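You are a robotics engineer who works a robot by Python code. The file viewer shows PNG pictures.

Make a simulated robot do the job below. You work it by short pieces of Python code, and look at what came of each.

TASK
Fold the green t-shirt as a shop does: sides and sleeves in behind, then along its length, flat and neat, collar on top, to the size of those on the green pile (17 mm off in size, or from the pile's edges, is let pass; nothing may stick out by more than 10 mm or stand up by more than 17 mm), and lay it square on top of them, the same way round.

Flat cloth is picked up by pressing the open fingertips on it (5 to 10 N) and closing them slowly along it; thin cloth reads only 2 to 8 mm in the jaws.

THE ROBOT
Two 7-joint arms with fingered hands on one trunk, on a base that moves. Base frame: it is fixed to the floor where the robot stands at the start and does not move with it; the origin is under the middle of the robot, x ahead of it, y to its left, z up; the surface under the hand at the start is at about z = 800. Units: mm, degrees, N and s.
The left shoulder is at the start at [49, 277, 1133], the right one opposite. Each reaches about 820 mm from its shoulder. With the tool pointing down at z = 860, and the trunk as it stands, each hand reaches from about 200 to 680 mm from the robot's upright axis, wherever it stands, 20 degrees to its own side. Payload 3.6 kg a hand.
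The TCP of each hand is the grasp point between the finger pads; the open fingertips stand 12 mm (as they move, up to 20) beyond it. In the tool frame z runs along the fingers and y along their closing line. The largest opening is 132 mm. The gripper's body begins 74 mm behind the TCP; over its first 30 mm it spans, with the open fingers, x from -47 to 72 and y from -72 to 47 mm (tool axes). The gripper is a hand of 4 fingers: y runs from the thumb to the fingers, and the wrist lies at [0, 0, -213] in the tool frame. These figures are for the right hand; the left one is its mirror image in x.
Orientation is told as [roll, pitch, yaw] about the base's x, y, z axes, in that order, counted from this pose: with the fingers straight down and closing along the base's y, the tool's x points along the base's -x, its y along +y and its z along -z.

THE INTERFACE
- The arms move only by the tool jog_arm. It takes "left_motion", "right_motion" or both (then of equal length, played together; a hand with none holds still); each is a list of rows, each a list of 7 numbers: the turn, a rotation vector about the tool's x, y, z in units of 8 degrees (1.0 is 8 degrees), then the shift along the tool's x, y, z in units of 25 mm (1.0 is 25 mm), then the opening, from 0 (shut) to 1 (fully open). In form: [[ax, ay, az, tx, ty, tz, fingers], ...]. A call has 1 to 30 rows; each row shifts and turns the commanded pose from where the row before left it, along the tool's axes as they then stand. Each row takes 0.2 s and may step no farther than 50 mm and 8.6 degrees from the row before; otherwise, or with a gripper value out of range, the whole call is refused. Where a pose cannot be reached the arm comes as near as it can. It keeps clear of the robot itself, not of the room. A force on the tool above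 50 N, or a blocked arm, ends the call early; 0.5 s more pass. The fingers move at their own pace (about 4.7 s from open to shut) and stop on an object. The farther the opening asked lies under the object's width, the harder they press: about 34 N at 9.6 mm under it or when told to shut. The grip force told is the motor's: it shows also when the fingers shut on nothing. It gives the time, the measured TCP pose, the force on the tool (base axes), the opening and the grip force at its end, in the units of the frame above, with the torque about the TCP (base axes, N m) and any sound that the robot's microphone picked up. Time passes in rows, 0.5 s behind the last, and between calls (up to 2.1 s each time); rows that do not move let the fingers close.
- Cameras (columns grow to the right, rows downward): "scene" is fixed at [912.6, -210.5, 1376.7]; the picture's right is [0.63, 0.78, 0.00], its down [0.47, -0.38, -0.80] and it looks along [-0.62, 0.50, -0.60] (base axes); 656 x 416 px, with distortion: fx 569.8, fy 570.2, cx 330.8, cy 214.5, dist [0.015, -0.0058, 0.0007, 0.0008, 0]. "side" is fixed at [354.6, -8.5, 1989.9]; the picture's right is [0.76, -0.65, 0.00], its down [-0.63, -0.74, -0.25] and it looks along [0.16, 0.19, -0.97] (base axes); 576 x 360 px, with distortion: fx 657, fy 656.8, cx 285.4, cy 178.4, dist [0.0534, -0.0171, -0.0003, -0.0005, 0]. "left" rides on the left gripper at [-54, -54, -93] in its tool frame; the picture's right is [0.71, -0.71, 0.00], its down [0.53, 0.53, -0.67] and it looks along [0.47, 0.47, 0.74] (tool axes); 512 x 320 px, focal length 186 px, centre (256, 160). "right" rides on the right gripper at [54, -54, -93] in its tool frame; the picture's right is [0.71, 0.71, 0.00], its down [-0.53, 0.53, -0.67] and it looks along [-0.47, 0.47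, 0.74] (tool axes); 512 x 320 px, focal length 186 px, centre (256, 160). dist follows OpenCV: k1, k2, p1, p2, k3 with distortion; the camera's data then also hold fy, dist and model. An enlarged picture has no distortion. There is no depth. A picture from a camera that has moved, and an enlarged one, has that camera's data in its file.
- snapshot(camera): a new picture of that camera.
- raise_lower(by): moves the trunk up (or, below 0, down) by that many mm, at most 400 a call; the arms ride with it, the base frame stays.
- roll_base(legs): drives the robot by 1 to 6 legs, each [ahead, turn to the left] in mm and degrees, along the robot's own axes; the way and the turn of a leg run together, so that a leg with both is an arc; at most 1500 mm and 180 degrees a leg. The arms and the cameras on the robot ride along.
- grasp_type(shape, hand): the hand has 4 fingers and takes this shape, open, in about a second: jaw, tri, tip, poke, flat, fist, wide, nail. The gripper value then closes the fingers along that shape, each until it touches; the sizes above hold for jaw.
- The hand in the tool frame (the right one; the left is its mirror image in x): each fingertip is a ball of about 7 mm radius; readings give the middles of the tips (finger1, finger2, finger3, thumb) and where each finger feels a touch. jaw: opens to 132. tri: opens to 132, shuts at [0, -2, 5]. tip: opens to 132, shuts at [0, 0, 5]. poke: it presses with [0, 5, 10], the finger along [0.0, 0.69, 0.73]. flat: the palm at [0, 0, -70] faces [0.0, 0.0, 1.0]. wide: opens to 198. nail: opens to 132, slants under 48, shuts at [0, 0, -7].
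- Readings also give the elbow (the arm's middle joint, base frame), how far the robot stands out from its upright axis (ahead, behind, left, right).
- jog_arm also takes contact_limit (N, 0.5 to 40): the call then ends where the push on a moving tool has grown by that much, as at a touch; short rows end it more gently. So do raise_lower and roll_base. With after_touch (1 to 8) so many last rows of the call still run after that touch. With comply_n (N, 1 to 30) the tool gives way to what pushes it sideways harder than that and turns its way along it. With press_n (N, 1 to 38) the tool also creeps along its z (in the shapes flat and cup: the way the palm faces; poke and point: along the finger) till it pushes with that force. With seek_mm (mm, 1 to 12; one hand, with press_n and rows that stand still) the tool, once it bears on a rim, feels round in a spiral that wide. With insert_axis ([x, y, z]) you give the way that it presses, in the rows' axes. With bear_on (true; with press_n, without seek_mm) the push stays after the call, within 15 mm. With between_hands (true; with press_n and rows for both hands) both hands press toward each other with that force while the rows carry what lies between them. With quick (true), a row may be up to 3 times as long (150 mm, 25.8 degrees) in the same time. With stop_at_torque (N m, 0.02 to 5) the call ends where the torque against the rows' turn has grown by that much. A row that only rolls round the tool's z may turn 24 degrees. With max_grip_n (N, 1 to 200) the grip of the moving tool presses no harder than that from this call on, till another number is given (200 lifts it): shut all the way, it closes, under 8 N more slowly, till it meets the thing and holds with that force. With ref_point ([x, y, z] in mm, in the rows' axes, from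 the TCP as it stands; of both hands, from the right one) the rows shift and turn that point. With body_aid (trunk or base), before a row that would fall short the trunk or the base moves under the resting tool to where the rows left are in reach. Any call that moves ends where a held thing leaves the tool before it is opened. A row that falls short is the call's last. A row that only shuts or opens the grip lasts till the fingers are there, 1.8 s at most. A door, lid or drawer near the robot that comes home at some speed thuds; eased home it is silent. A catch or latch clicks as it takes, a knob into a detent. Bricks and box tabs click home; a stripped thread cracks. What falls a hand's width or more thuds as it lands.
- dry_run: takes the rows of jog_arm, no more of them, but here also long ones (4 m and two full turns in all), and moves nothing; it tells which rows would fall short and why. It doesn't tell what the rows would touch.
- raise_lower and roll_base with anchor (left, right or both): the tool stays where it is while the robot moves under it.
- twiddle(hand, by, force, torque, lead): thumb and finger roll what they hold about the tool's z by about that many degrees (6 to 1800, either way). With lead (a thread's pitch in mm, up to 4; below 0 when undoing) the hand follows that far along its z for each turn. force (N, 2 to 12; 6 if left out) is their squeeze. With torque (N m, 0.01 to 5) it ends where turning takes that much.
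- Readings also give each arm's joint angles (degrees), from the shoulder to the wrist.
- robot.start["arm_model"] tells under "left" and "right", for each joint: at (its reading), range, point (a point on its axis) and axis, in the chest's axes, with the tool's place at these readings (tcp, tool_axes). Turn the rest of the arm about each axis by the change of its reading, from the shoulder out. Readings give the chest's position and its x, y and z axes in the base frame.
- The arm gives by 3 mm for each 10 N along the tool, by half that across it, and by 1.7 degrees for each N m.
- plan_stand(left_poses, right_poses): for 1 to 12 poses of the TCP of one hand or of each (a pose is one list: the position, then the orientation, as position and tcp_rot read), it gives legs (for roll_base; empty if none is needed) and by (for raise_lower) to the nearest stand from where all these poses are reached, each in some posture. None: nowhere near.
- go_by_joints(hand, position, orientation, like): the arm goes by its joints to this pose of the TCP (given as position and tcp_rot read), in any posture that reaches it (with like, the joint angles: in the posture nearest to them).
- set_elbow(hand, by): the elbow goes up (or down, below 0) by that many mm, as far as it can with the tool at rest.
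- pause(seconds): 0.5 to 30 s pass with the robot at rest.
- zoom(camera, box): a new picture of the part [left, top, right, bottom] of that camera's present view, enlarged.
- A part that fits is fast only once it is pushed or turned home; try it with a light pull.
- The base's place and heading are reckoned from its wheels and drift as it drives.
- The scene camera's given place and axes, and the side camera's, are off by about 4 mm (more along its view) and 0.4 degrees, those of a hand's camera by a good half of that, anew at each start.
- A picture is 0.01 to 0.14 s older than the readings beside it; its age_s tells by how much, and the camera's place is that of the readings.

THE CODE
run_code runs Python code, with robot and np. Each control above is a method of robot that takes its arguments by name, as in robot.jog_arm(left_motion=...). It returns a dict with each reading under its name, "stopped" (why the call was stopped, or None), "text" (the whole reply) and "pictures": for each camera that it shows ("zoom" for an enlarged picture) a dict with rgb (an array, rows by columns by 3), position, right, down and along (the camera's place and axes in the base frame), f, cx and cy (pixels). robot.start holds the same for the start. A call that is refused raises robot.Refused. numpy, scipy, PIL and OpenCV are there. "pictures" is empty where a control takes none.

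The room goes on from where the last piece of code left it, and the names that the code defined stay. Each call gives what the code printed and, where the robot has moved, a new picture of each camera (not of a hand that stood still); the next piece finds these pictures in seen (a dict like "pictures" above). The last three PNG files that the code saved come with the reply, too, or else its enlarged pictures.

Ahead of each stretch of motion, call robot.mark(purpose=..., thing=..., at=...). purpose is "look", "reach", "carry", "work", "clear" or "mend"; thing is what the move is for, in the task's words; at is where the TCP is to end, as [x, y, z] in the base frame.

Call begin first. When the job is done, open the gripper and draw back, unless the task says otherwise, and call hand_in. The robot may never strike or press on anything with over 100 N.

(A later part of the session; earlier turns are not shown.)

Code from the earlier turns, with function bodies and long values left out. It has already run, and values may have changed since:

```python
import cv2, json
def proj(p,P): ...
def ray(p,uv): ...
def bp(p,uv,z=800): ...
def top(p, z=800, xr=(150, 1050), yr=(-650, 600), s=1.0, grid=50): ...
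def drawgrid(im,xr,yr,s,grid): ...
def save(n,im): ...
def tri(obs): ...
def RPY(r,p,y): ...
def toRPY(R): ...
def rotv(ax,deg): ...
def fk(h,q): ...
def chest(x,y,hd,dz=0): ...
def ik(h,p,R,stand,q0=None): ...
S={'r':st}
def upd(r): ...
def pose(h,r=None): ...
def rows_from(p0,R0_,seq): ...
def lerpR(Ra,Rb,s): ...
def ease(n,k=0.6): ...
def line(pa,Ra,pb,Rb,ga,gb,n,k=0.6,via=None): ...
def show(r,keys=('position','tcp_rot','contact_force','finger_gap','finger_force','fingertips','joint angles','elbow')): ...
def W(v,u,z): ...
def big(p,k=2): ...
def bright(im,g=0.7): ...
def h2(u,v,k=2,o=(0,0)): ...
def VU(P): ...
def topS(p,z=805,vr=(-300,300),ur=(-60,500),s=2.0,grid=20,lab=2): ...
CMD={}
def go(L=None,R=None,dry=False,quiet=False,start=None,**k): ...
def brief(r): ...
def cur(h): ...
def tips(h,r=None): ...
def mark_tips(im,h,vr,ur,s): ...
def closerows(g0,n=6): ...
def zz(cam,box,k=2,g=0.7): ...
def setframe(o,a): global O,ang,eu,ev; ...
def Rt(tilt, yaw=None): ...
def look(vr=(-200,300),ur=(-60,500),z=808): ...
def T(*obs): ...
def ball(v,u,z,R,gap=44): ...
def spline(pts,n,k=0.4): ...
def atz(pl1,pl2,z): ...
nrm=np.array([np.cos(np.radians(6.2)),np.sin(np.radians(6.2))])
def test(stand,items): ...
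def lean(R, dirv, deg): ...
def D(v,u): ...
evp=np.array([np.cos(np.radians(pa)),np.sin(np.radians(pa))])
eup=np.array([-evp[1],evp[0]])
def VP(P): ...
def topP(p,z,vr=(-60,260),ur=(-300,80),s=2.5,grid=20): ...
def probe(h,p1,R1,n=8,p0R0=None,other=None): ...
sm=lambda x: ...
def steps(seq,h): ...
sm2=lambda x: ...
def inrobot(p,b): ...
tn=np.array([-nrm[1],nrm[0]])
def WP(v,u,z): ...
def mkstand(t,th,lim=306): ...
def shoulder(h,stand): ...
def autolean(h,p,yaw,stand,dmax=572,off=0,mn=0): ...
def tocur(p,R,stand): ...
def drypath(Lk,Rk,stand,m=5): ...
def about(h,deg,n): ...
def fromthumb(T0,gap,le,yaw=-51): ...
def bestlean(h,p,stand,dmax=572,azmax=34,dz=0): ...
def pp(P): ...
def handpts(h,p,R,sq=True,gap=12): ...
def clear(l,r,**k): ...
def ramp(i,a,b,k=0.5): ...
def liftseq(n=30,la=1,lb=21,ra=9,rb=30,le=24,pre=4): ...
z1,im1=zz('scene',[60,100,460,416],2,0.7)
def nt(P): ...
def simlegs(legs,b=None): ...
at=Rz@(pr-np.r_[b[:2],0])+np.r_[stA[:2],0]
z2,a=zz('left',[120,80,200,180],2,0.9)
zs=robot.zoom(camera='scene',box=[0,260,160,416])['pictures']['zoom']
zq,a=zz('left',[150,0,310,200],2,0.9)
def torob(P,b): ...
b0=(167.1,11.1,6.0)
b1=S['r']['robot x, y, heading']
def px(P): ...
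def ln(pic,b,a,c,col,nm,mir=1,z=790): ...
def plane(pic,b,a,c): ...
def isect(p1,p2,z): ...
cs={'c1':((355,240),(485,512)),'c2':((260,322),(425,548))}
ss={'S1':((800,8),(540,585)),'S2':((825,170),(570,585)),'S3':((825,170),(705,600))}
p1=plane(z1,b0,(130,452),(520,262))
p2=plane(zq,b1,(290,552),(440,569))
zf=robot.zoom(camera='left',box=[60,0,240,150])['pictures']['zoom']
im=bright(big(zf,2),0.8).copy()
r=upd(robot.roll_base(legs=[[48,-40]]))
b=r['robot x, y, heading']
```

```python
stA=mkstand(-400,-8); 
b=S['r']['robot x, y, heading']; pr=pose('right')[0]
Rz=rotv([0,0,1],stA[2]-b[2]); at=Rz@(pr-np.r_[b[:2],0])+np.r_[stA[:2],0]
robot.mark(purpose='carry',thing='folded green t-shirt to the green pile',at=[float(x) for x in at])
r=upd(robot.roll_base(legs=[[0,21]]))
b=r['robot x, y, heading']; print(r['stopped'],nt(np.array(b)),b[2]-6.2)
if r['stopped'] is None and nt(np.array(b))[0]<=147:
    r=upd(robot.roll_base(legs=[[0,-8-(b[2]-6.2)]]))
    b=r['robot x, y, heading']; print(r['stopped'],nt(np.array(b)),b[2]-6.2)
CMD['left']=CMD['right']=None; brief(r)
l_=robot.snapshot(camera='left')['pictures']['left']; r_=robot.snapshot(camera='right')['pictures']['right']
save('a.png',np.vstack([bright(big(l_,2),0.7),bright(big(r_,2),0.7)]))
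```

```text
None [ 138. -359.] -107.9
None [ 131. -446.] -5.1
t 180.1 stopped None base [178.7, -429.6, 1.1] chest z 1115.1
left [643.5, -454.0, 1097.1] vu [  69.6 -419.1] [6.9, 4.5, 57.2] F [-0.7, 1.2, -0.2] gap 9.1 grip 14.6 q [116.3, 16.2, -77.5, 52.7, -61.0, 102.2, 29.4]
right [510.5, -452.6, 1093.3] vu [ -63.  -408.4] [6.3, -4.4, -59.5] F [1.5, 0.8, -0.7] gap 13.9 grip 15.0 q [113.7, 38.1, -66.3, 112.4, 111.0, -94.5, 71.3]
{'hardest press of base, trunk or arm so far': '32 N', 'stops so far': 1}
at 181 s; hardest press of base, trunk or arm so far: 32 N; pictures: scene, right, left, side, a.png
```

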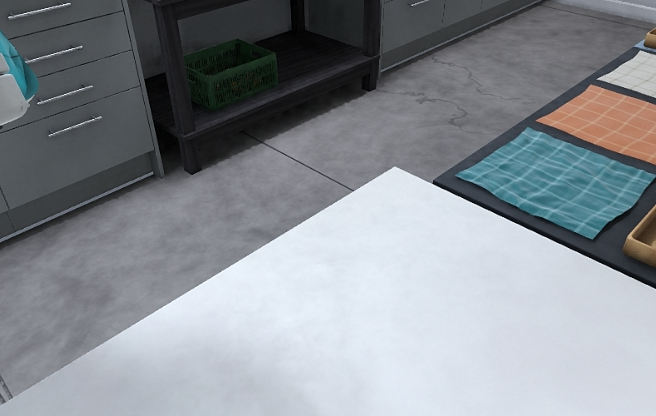

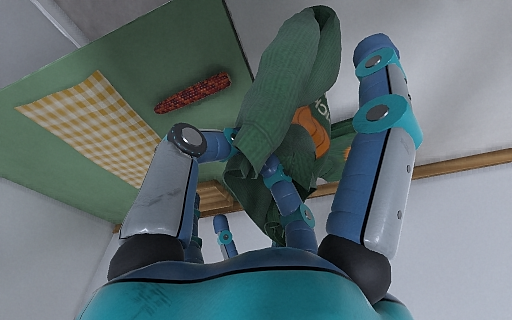

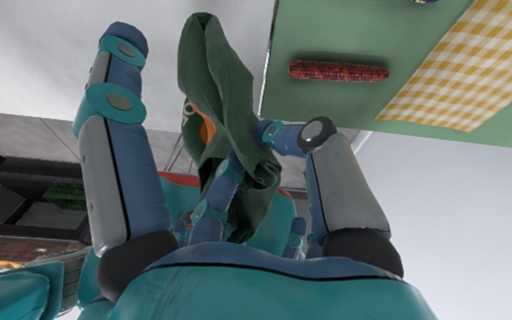

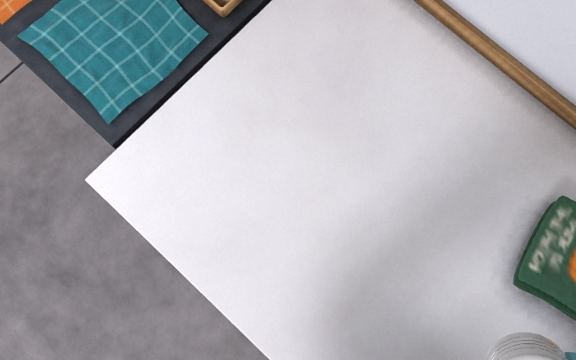

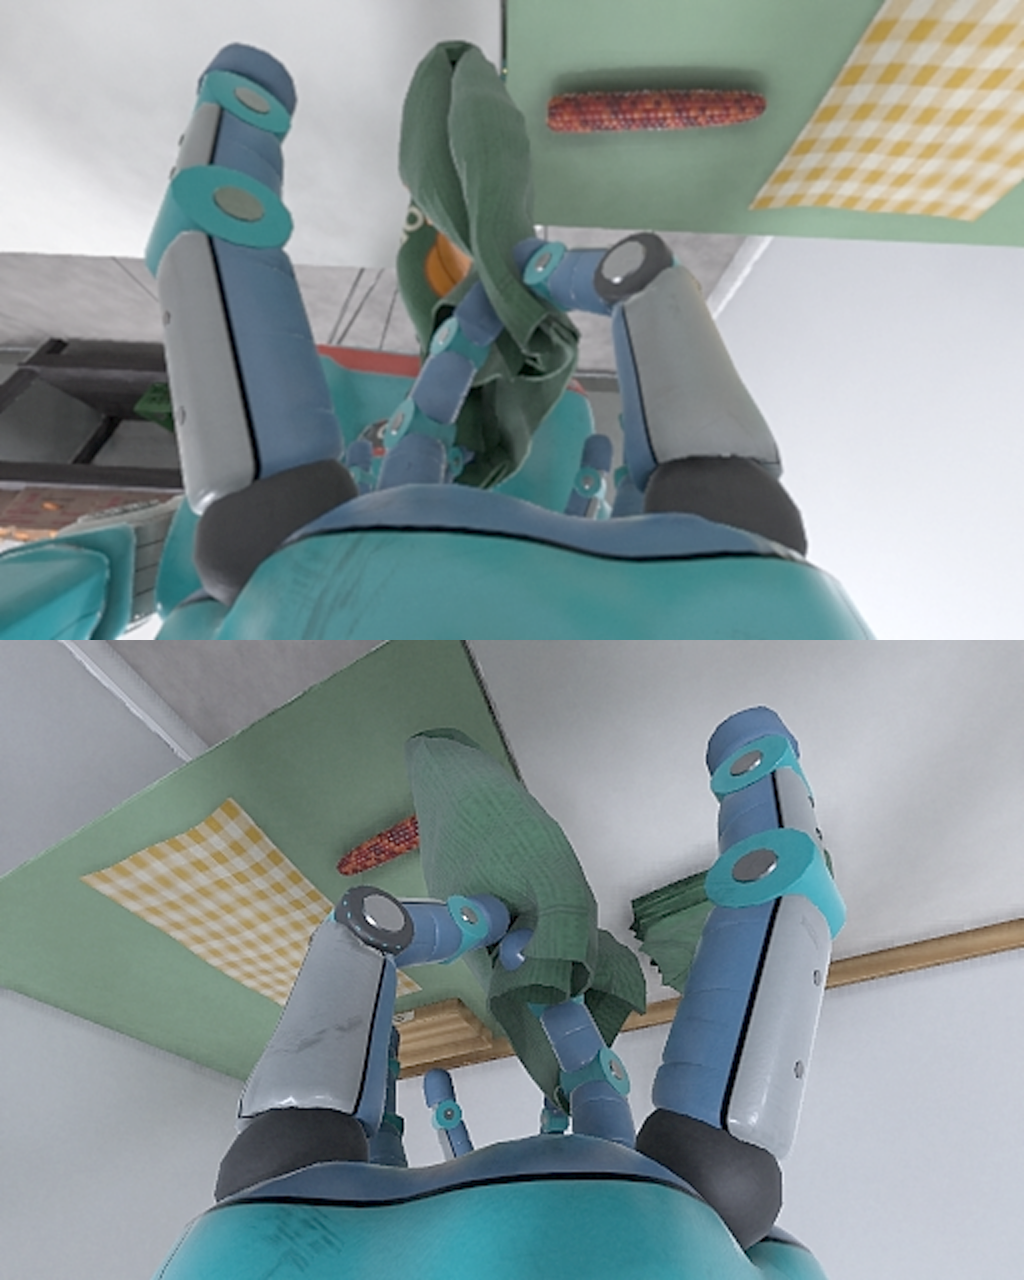

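```python
l_=robot.snapshot(camera='left')['pictures']['left']; r_=robot.snapshot(camera='right')['pictures']['right']
save('a.png',np.vstack([bright(big(l_,2),0.7),bright(big(r_,2),0.7)]))
z3,b=zz('left',[200,100,320,220],2,0.6); z4,c=zz('right',[190,100,330,230],2,0.6); save('b.png',np.vstack([b,c]))
for nm,uv in (('edge',(20,253)),('edge',(140,257)),('edge',(380,267)),('seam',(503,10)),('seam',(503,70))):
    P=bp(l_,h2(*uv),800); print(nm,np.round(P),nt(P))
def stn_(n_,t_,th): xy=n_*nrm[:2]+t_*tn[:2]; return (xy[0],xy[1],6.2+th)
for n_,t_,th in ((131,-446,-5),(165,-449,-5),(170,-450,0),(172,-452,3),(165,-445,-9)):
    stn=stn_(n_,t_,th)
    print(n_,t_,th,'L',bestlean('left',WP(158,8,1050),stn),bestlean('left',WP(143,-165,893),stn),'R',bestlean('right',WP(27,8,1045),stn),bestlean('right',WP(27,-176,880),stn))
```

```text
edge [[265. 164. 800.]] [282. 134.]
edge [[296.   2. 800.]] [295. -30.]
edge [[ 354. -320.  800.]] [ 317. -357.]
seam [[ 659. -434.  800.]] [ 608. -503.]
seam [[ 618. -442.  800.]] [ 567. -506.]
131 -446 -5 L (np.float64(27.0), 163) (np.float64(45.0), 150) R (np.float64(78.0), 223) (np.float64(36.0), 192)
165 -449 -5 L (np.float64(18.0), 163) (np.float64(32.0), 150) R (np.float64(64.0), 226) (np.float64(26.0), 193)
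170 -450 0 L (np.float64(23.0), 163) (np.float64(39.0), 148) R (np.float64(48.0), 226) (np.float64(18.0), 195)
172 -452 3 L (np.float64(26.0), 162) (np.float64(44.0), 148) R (np.float64(41.0), 228) (np.float64(14.0), 196)
165 -445 -9 L (np.float64(13.0), 163) (np.float64(26.0), 148) R (99, 0) (np.float64(32.0), 198)
at 184 s; hardest press of base, trunk or arm so far: 32 N; pictures: a.png, b.png
```

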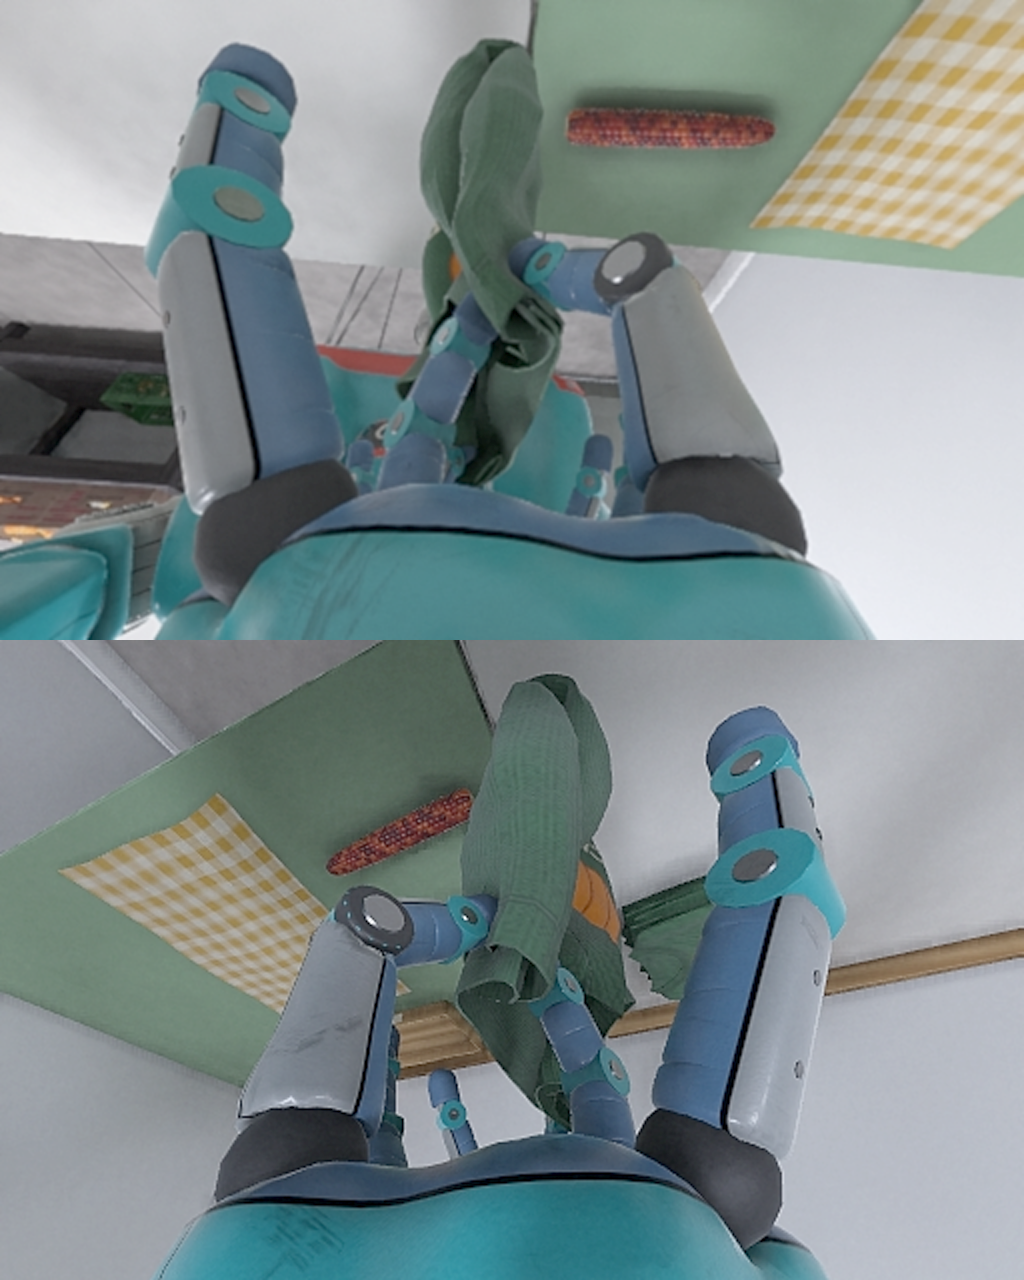

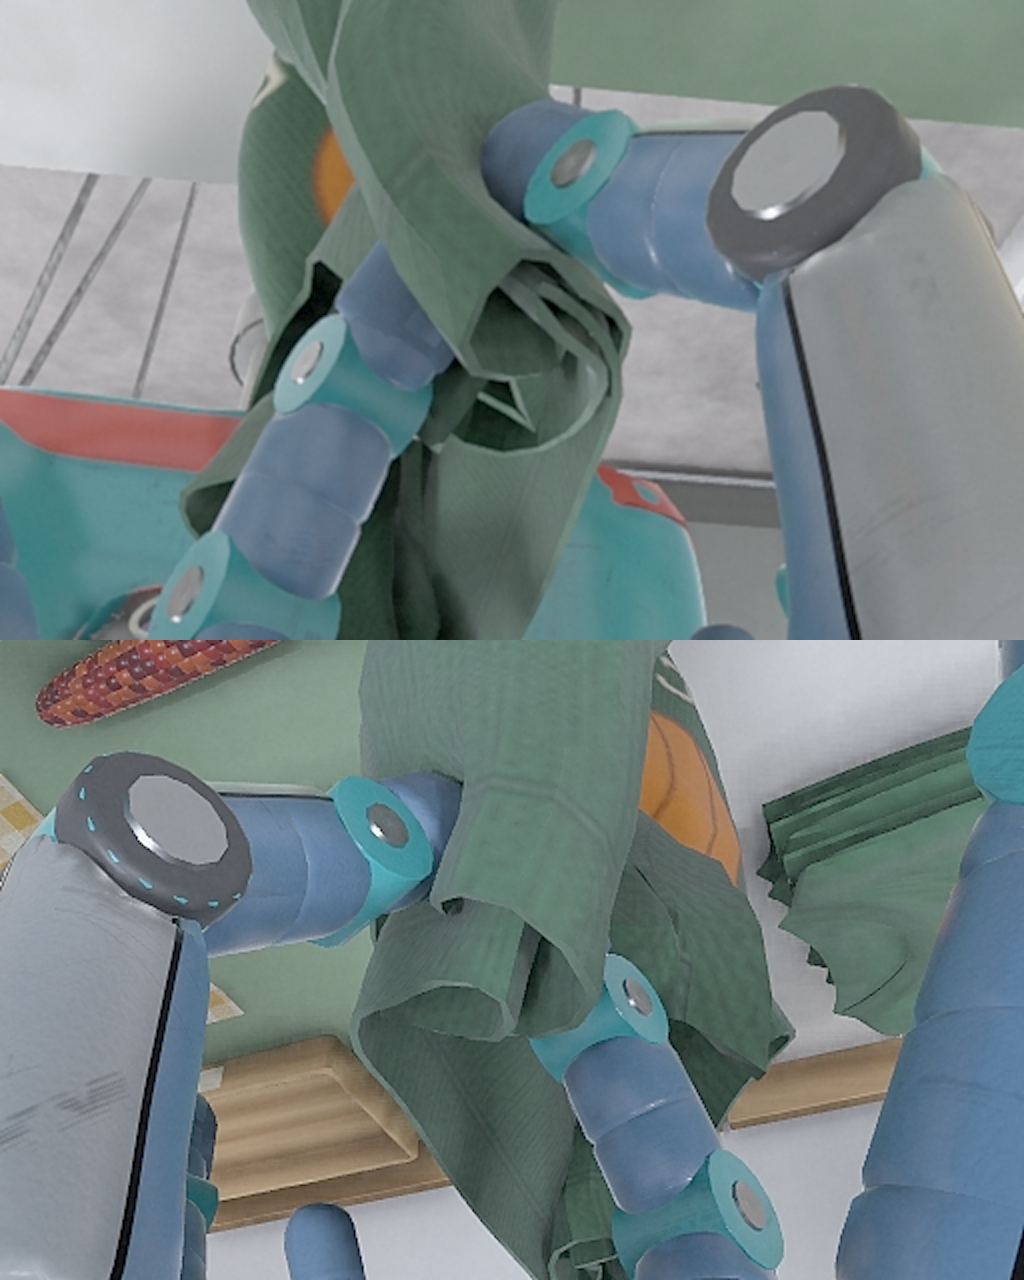

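```python
rs=robot.snapshot(camera='right'); print(rs.keys()); print(rs['text'][:600])
print('cam',l_['position'],l_['along'],r_['position'],r_['along'])
for nm,uv in (('edge',(15,235)),('edge',(140,247)),('edge',(400,268)),('seam',(533,10)),('seam',(530,50))):
    P=bp(l_,h2(*uv),800); print(nm,np.round(P),nt(P))
save('a.png',topP(r_,850,(-100,280),(-320,80),2.2,20))
```

```text
dict_keys(['stopped', 'text', 'taken', 'pictures'])
taken
cam [ 728.1 -438.3 1180.1] [-0.7512 -0.1391 -0.6453] [ 423.2 -433.8 1175.3] [ 0.7422 -0.1734 -0.6474]
edge [[300. 146. 800.]] [314. 112.]
edge [[316.  -8. 800.]] [313. -42.]
edge [[ 358. -347.  800.]] [ 318. -384.]
seam [[ 664. -458.  800.]] [ 611. -527.]
seam [[ 638. -462.  800.]] [ 584. -528.]
at 184 s; hardest press of base, trunk or arm so far: 32 N; pictures: a.png
```

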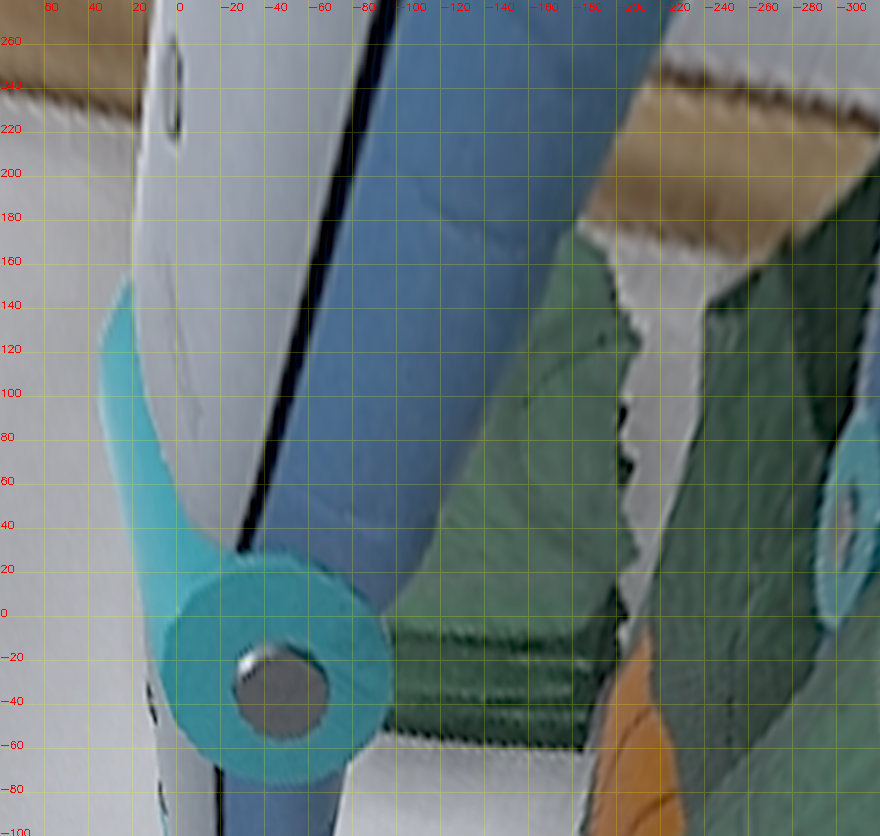

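```python
r=upd(robot.pause(seconds=0.5)); CMD['left']=CMD['right']=None; brief(r)
b=r['robot x, y, heading']; print(nt(np.array(b)),b[2]-6.2)
```

```text
t 184.9 stopped None base [185.0, -419.3, 1.3] chest z 1115.1
left [640.8, -454.6, 1098.1] vu [  66.9 -419.5] [6.7, 4.4, 57.2] F [-1.0, 0.1, -0.4] gap 9.1 grip 15.0 q [116.4, 15.8, -77.5, 52.2, -61.1, 102.2, 29.3]
right [507.7, -453.6, 1094.2] vu [ -65.8 -409.2] [6.5, -4.4, -59.8] F [1.3, -0.2, -0.8] gap 13.9 grip 15.6 q [113.4, 38.6, -66.1, 112.9, 111.0, -94.5, 71.4]
{'left_mean force': [-1.03, -0.13, -0.58], 'right_mean force': [1.3, -0.22, -0.63], 'hardest press of base, trunk or arm so far': '32 N', 'stops so far': 1}
[ 139. -437.] -4.9
at 185 s; hardest press of base, trunk or arm so far: 32 N; pictures: scene, right, left, side
```

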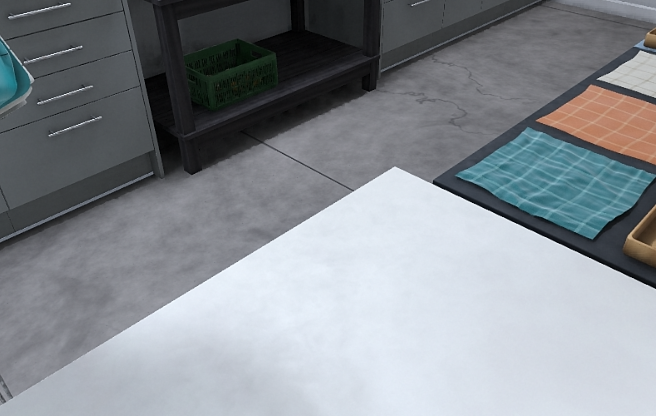

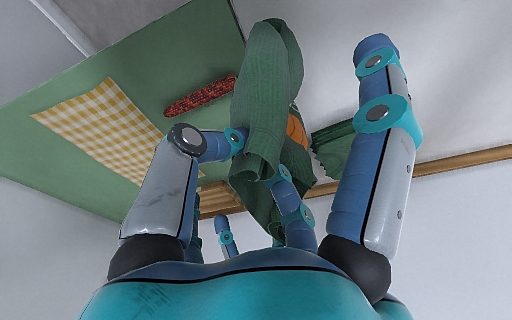

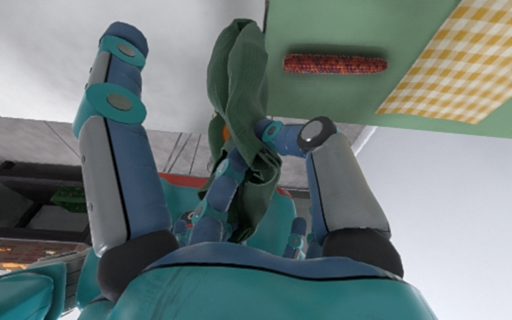

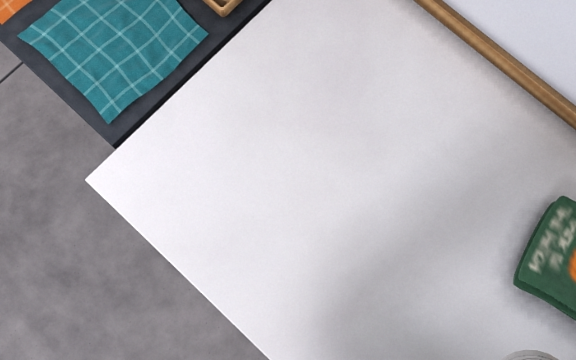

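```python
print(seen['left']['position'],seen['left']['along'],seen['right']['position'],seen['right']['along'])
for i in range(4):
    r=upd(robot.pause(seconds=0.6)); print(r['t'],r['robot x, y, heading'],r['left_position'],r['left_tcp_rot'],r['chest position'],r['chest axes'][0])
l_=robot.snapshot(camera='left')['pictures']['left']; print(l_['position'],l_['along'])
```

```text
[ 728.1 -438.5 1180. ] [-0.7513 -0.1388 -0.6452] [ 423.2 -433.9 1175.3] [ 0.7421 -0.1734 -0.6474]
185.8 [185.0, -419.3, 1.3] [640.8, -454.6, 1098.1] [6.7, 4.4, 57.2] [193.1, -422.5, 1115.1] [0.9989, 0.0178, -0.0423]
186.4 [185.0, -419.3, 1.3] [640.8, -454.6, 1098.1] [6.7, 4.4, 57.2] [193.1, -422.5, 1115.1] [0.9989, 0.0178, -0.0423]
187.0 [185.0, -419.3, 1.3] [640.8, -454.7, 1098.1] [6.7, 4.4, 57.2] [193.1, -422.5, 1115.1] [0.9989, 0.0177, -0.0423]
187.6 [185.0, -419.3, 1.3] [640.8, -454.7, 1098.1] [6.7, 4.4, 57.2] [193.1, -422.5, 1115.1] [0.9989, 0.0177, -0.0423]
[ 728.1 -438.5 1180. ] [-0.7513 -0.1388 -0.6452]
at 188 s; hardest press of base, trunk or arm so far: 32 N; pictures: scene, side
```

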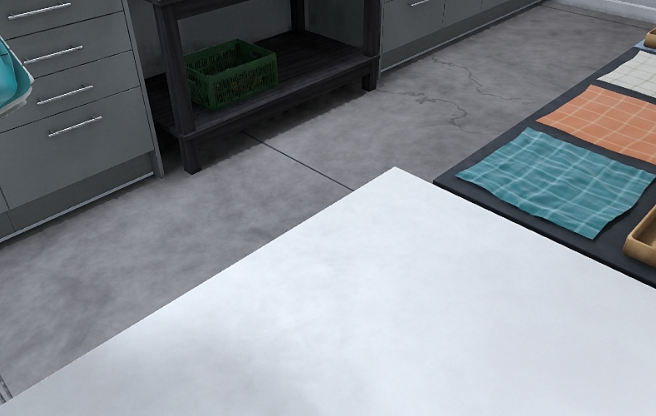

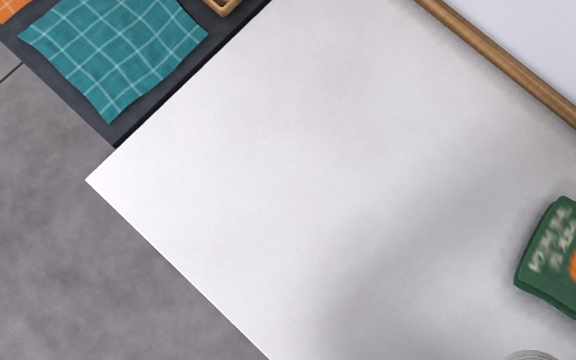

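```python
def dirp(a): a=np.radians(a); return np.cos(a)*evp+np.sin(a)*eup
def PL(v,u,z,le,a,yaw=58): return (WP(v,u,z),lean(RPY(0,0,19.5+yaw),dirp(a),le))
def PR(v,u,z,le,a,yaw=-58): return (WP(v,u,z),lean(RPY(0,0,19.5+yaw),dirp(a),le))
b=S['r']['robot x, y, heading']
def fwd(d,tu=0): return (b[0]+d*np.cos(np.radians(b[2])),b[1]+d*np.sin(np.radians(b[2]))-0.75*tu,b[2]+tu)
keys=[(11,1080),(11,1046),(-30,1026),(-88,970),(-146,912),(-172,885)]
for stn in (fwd(24),fwd(25,3)):
    print(stn); Lk=[];Rk=[]
    for u,z in keys:
        vl=150 if u>-100 else 144; vr=20 if u>-100 else 26
        l=bestlean('left',WP(vl,u,z+4),stn); rr=bestlean('right',WP(vr,u,z),stn)
        Lk.append(PL(vl,u,z+4,*l)); Rk.append(PR(vr,u,z,*rr))
        print(u,z,l,rr,clear(Lk[-1],Rk[-1]))
    print(drypath(Lk,Rk,stn,m=5))
```

```text
(np.float64(208.99382262374476), np.float64(-418.7555039942533), 1.3)
11 1080 (np.float64(19.0), 162) (np.float64(59.0), 226) 30.4
11 1046 (np.float64(17.0), 162) (np.float64(58.0), 226) 30.7
-30 1026 (np.float64(19.0), 159) (np.float64(46.0), 223) 31.4
-88 970 (np.float64(24.0), 154) (np.float64(33.0), 216) 28.5
-146 912 (np.float64(30.0), 148) (np.float64(26.0), 196) 10.4
-172 885 (np.float64(36.0), 147) (np.float64(25.0), 193) 1.5
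['every row is in reach']
(np.float64(209.99356523306744), np.float64(-420.9828166606805), 4.3)
11 1080 (np.float64(22.0), 162) (np.float64(51.0), 226) 31.0
11 1046 (np.float64(20.0), 162) (np.float64(50.0), 228) 31.8
-30 1026 (np.float64(23.0), 159) (np.float64(39.0), 223) 30.7
-88 970 (np.float64(28.0), 154) (np.float64(27.0), 213) 19.0
-146 912 (np.float64(35.0), 150) (np.float64(22.0), 196) -0.1
-172 885 (np.float64(41.0), 148) (np.float64(21.0), 193) -8.0
['every row is in reach']
at 188 s; hardest press of base, trunk or arm so far: 32 N; pictures: scene, side
```

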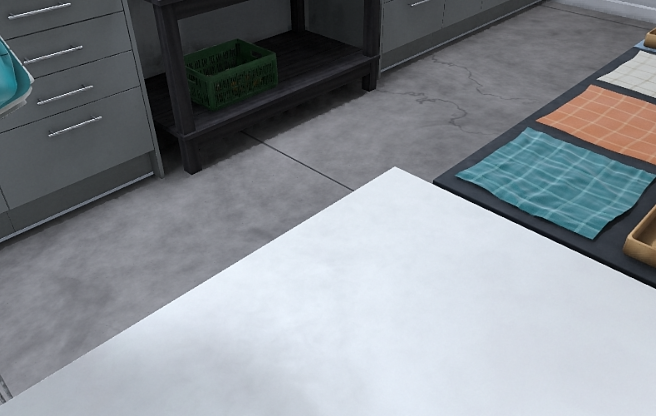

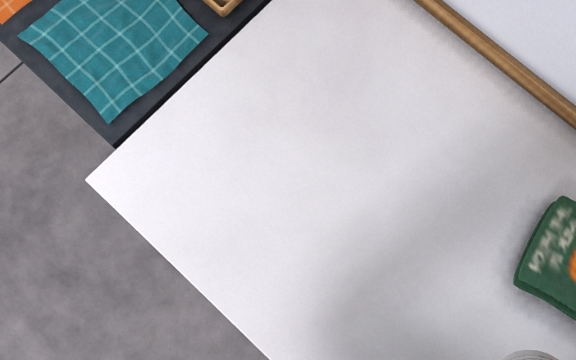

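```python
K0L=PL(151,11,1086,20,162); K0R=PR(20,11,1082,60,226)
robot.mark(purpose='carry',thing='folded green t-shirt to the green pile',at=[float(x) for x in K0R[0]])
r=upd(robot.roll_base(legs=[[24,0]])); CMD['left']=CMD['right']=None; brief(r)
b=r['robot x, y, heading']; print(nt(np.array(b)),b[2]-6.2)
pl,Rl=pose('left'); pr,Rr=pose('right')
def carry(n=26):
    L=[];R_=[]
    c0=(pl+pr)/2; c1=(K0L[0]+K0R[0])/2; d0=pl-pr; d1=K0L[0]-K0R[0]
    a0=np.arctan2(d0[1],d0[0]); a1=np.arctan2(d1[1],d1[0]); via=(c0+c1)/2+[-25,25,12]
    for i in range(1,n+1):
        t=i/n; s=10*t**3-15*t**4+6*t**5; s=0.7*s+0.3*(1-np.cos(np.pi*t))/2
        c=(1-s)**2*c0+2*s*(1-s)*via+s*s*c1; a=a0+(a1-a0)*s; w=np.linalg.norm(d0[:2])*(1-s)+np.linalg.norm(d1[:2])*s
        d=np.array([w*np.cos(a),w*np.sin(a),4.])
        L.append((c+d/2,lerpR(Rl,K0L[1],s),0)); R_.append((c-d/2,lerpR(Rr,K0R[1],s),0))
    return L,R_
L,R_=carry(); print(steps(L,'left'),steps(R_,'right'),[int(clear(a,c)) for a,c in zip(L,R_)])
for h,K in (('left',L),('right',R_)):
    sh=shoulder(h,b); w=[p-213*R[:,2]-sh for p,R,_ in K]
    print(h,[(int(np.linalg.norm(x)),int(np.degrees(np.arctan2(x[1],x[0]))-b[2])) for x in w[::2]+[w[-1]]])
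d=go(L,R_,dry=True)
```

```text
t 189.0 stopped None base [208.7, -423.8, 1.0] chest z 1115.1
left [664.2, -452.1, 1099.3] vu [  90.4 -418.7] [6.7, 4.3, 57.3] F [-0.8, 0.2, -0.2] gap 9.1 grip 15.1 q [116.3, 16.3, -77.5, 52.7, -61.1, 102.2, 29.4]
right [531.4, -450.5, 1094.3] vu [ -42.  -407.8] [6.6, -4.4, -59.7] F [1.0, -0.3, -0.4] gap 13.9 grip 14.5 q [113.5, 38.1, -66.2, 112.4, 110.9, -94.5, 71.4]
{'hardest press of base, trunk or arm so far': '32 N', 'stops so far': 1}
[ 162. -444.] -5.2
(np.float64(2.4), np.float64(27.0)) (np.float64(4.1), np.float64(24.7)) [35, 35, 35, 35, 35, 35, 36, 36, 37, 36, 36, 36, 35, 35, 34, 34, 33, 33, 32, 32, 31, 31, 31, 31, 31, 31]
left [(563, -35), (560, -35), (553, -33), (544, -30), (534, -26), (527, -21), (525, -15), (529, -10), (538, -5), (548, -2), (557, 0), (563, 1), (566, 1), (566, 1)]
right [(380, 45), (382, 45), (388, 45), (398, 45), (411, 46), (428, 46), (447, 45), (470, 44), (493, 43), (515, 42), (534, 41), (545, 40), (550, 40), (550, 40)]
every row is in reach
left fingertips at the last pose, as now bent (base frame): [[890.0, -45.0, 1088.0], [868.0, -118.0, 1080.0], [859.0, -192.0, 1075.0], [883.0, -121.0, 1085.0]]
right fingertips at the last pose, as now bent (base frame): [[689.0, -121.0, 1095.0], [753.0, -160.0, 1086.0], [814.0, -198.0, 1064.0], [747.0, -164.0, 1073.0]]
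at 189 s; hardest press of base, trunk or arm so far: 32 N; pictures: scene, right, left, side
```

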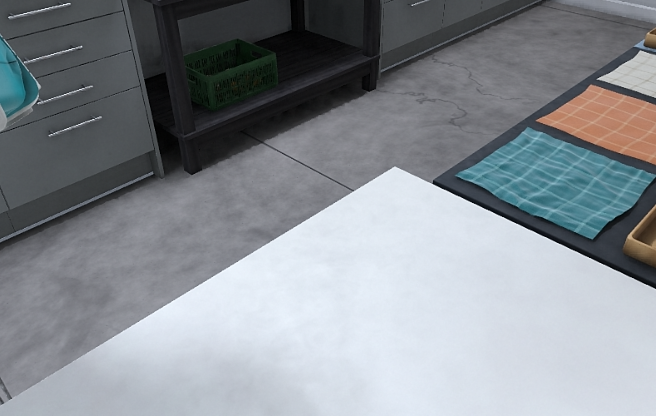

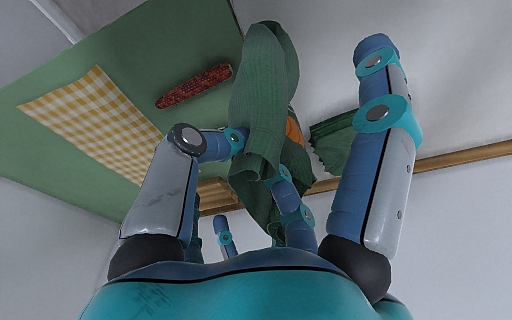

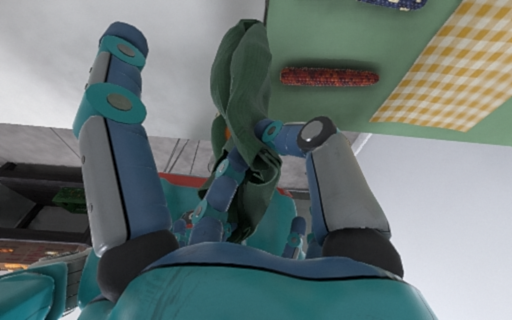

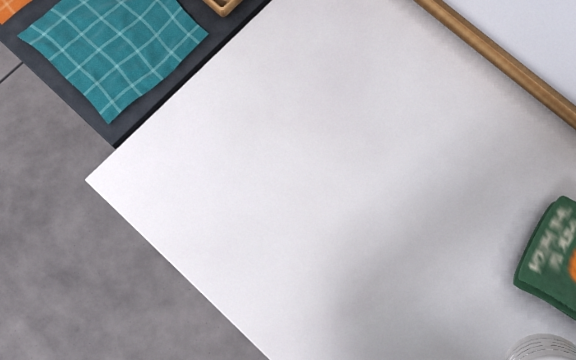

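```python
PA,imA=zz('right',[290,95,400,185],2,0.6); save('c.png',imA)
side0=robot.zoom(camera='side',box=[476,170,576,340])['pictures']['zoom']
robot.mark(purpose='carry',thing='folded green t-shirt to the green pile',at=[float(x) for x in K0R[0]])
r=go(L,R_,max_grip_n=15)
l_=robot.snapshot(camera='left')['pictures']['left']; r_=robot.snapshot(camera='right')['pictures']['right']
save('a.png',np.vstack([bright(big(l_,2),0.7),bright(big(r_,2),0.7)]))
side1=robot.zoom(camera='side',box=[476,170,576,340])['pictures']['zoom']
save('b.png',np.vstack([bright(big(side0,2),0.7),bright(big(side1,2),0.7)]))
```

```text
t 195.9 stopped None base [208.7, -423.8, 1.0] chest z 1115.4
left [873.4, -119.2, 1085.2] vu [ 322.3 -101.2] [-19.5, -4.4, 78.3] F [-0.5, -0.5, -0.4] gap 9.1 grip 14.8 q [103.3, 47.7, -82.5, 50.2, -82.9, 81.1, 10.9]
right [749.7, -162.4, 1081.5] vu [ 195.9 -135.6] [59.1, 12.0, -31.9] F [1.1, 0.3, -0.6] gap 13.9 grip 14.9 q [98.0, 5.9, -63.7, 58.1, 77.2, -38.8, 25.2]
{'hardest press of base, trunk or arm so far': '32 N', 'stops so far': 1}
at 197 s; hardest press of base, trunk or arm so far: 32 N; pictures: scene, right, left, side, c.png, a.png, b.png
```

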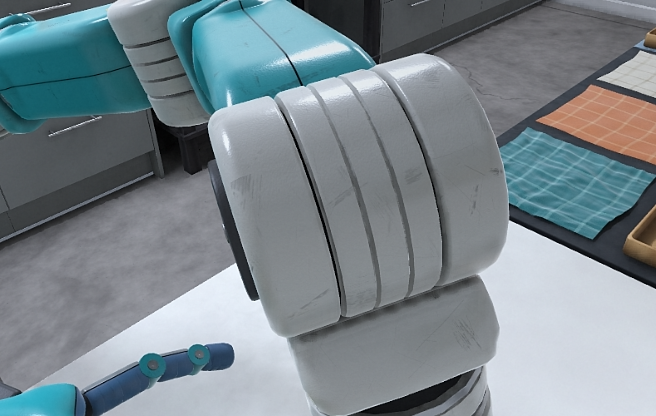

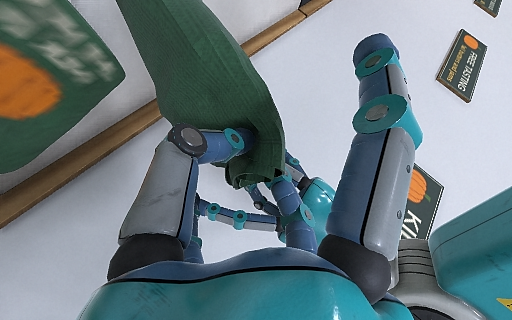

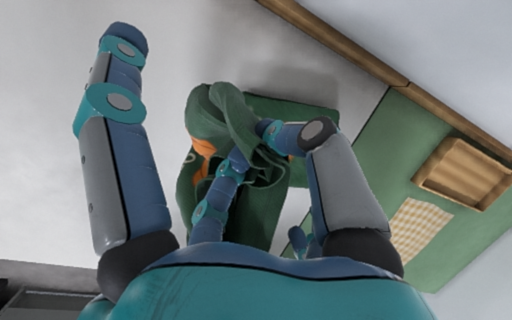

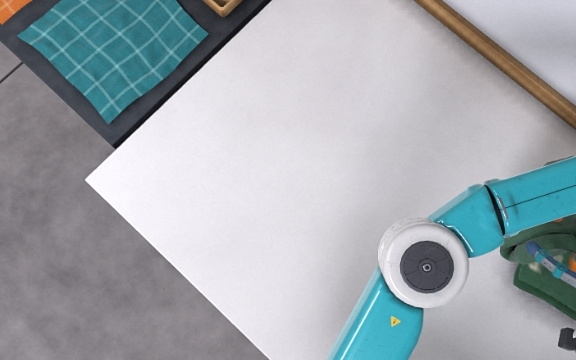

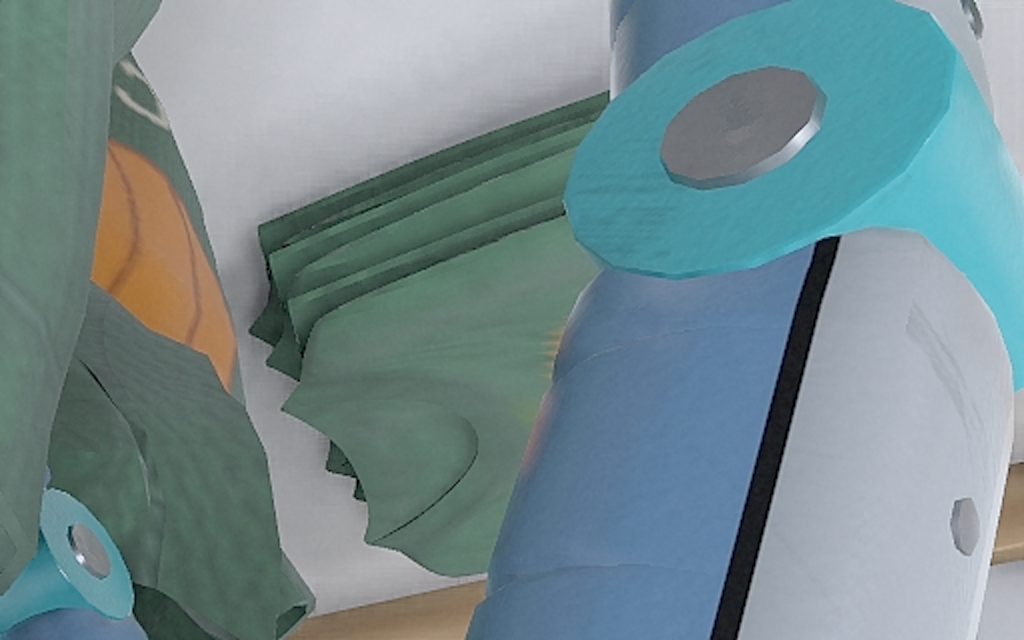

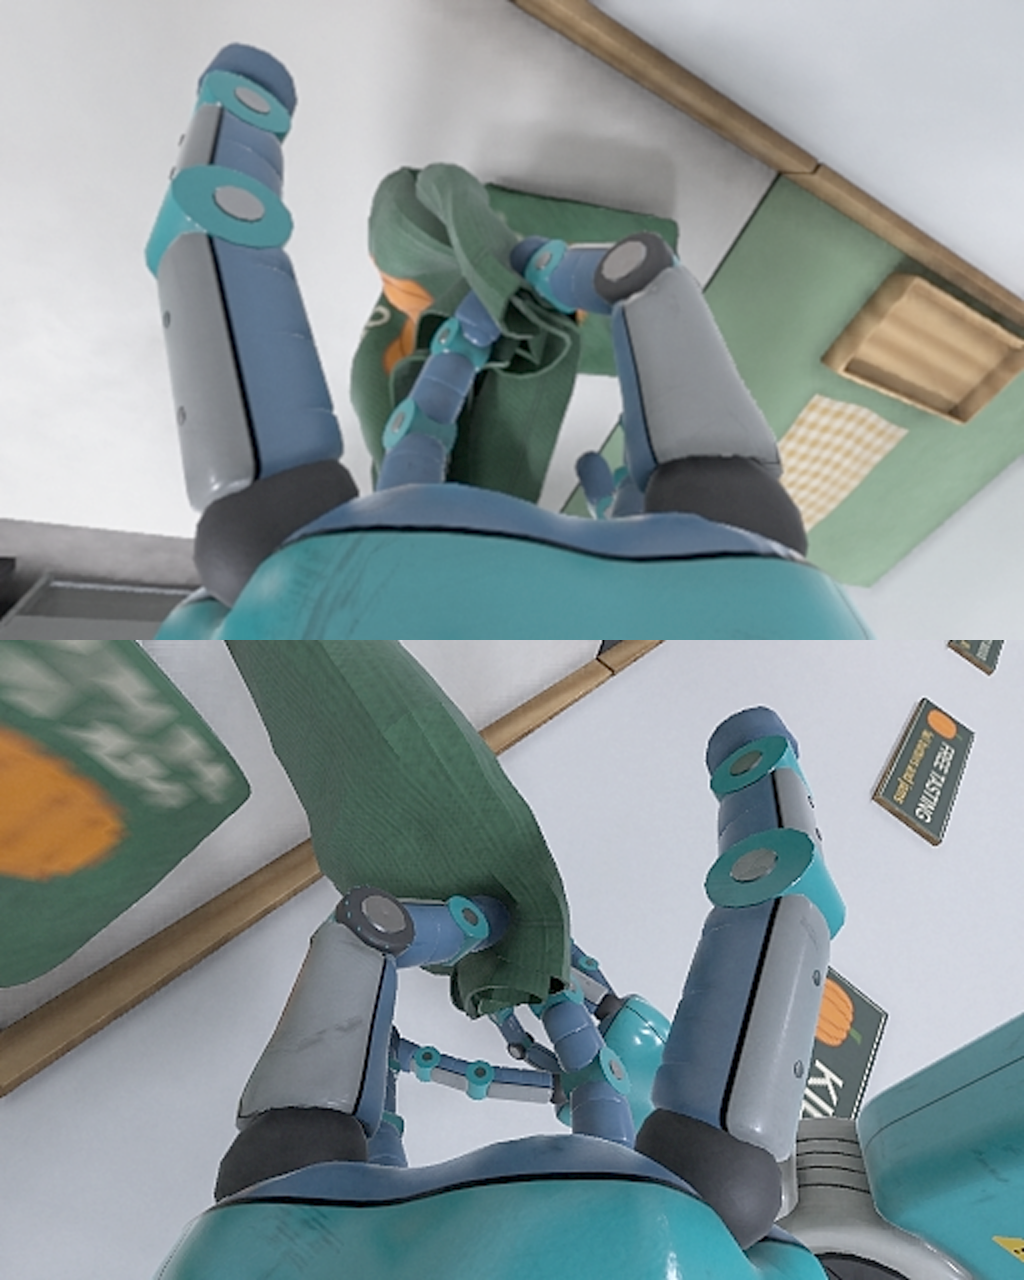

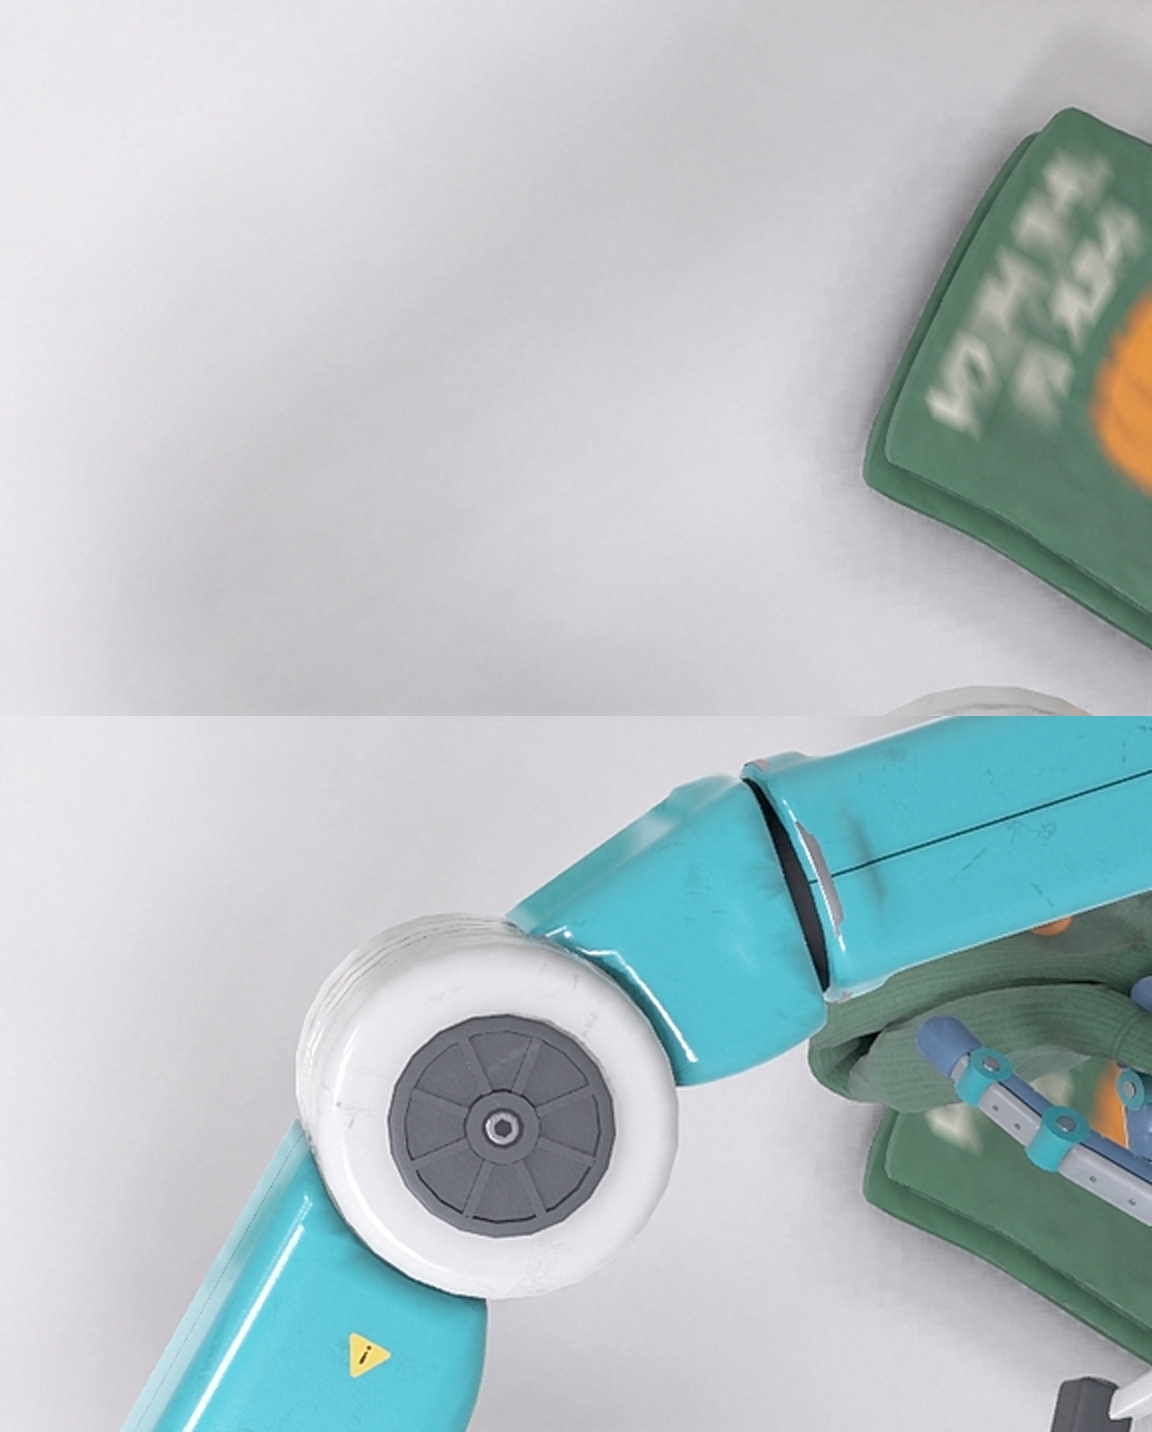

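```python
def TP(*obs):
    X,res=tri([(p,h2(*uv)) for p,uv in obs]); return VP(X)[0].tolist(),round(float(X[2]),1),[tuple(float(x) for x in r) for r in res]
print('pile far-left',TP((r_,(250,153)),(side0,(1070,110))))
print('pile far-right',TP((l_,(674,222)),(r_,(25,346)),(PA,(455,575))))
print('pile far-right (hands only)',TP((l_,(674,222)),(r_,(25,346))))
for z in (850,): print('side near-left',VP(bp(side0,h2(888,460),z)),'far-left',VP(bp(side0,h2(1070,110),z)))
zl,a=zz('left',[165,60,355,210],2,0.6); save('a.png',a)
zs,b_=zz('side',[486,215,576,300],2,0.6); save('b.png',b_)
save('c.png',np.hstack([topP(l_,855,(-60,260),(-260,80),2.0,20),topP(r_,855,(-60,260),(-260,80),2.0,20)]))
print(VP(l_['position']),l_['position'][2],VP(r_['position']),r_['position'][2])
```

```text
pile far-left ([171.4, -6.4], 841.9, [(-0.2, 0.9), (-1.8, -0.0)])
pile far-right ([170.0, -191.9], 853.4, [(-1.7, 1.0), (4.8, -0.8), (-5.5, 2.1)])
pile far-right (hands only) ([172.1, -198.1], 848.2, [(-0.2, -0.0), (-0.1, 0.2)])
side near-left [[-1.9 -1.2]] far-left [[168.9  -5.6]]
[[192.4  39.3]] 1194.4 [[-94.7 -15.6]] 1093.7
at 197 s; hardest press of base, trunk or arm so far: 32 N; pictures: a.png, b.png, c.png
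```

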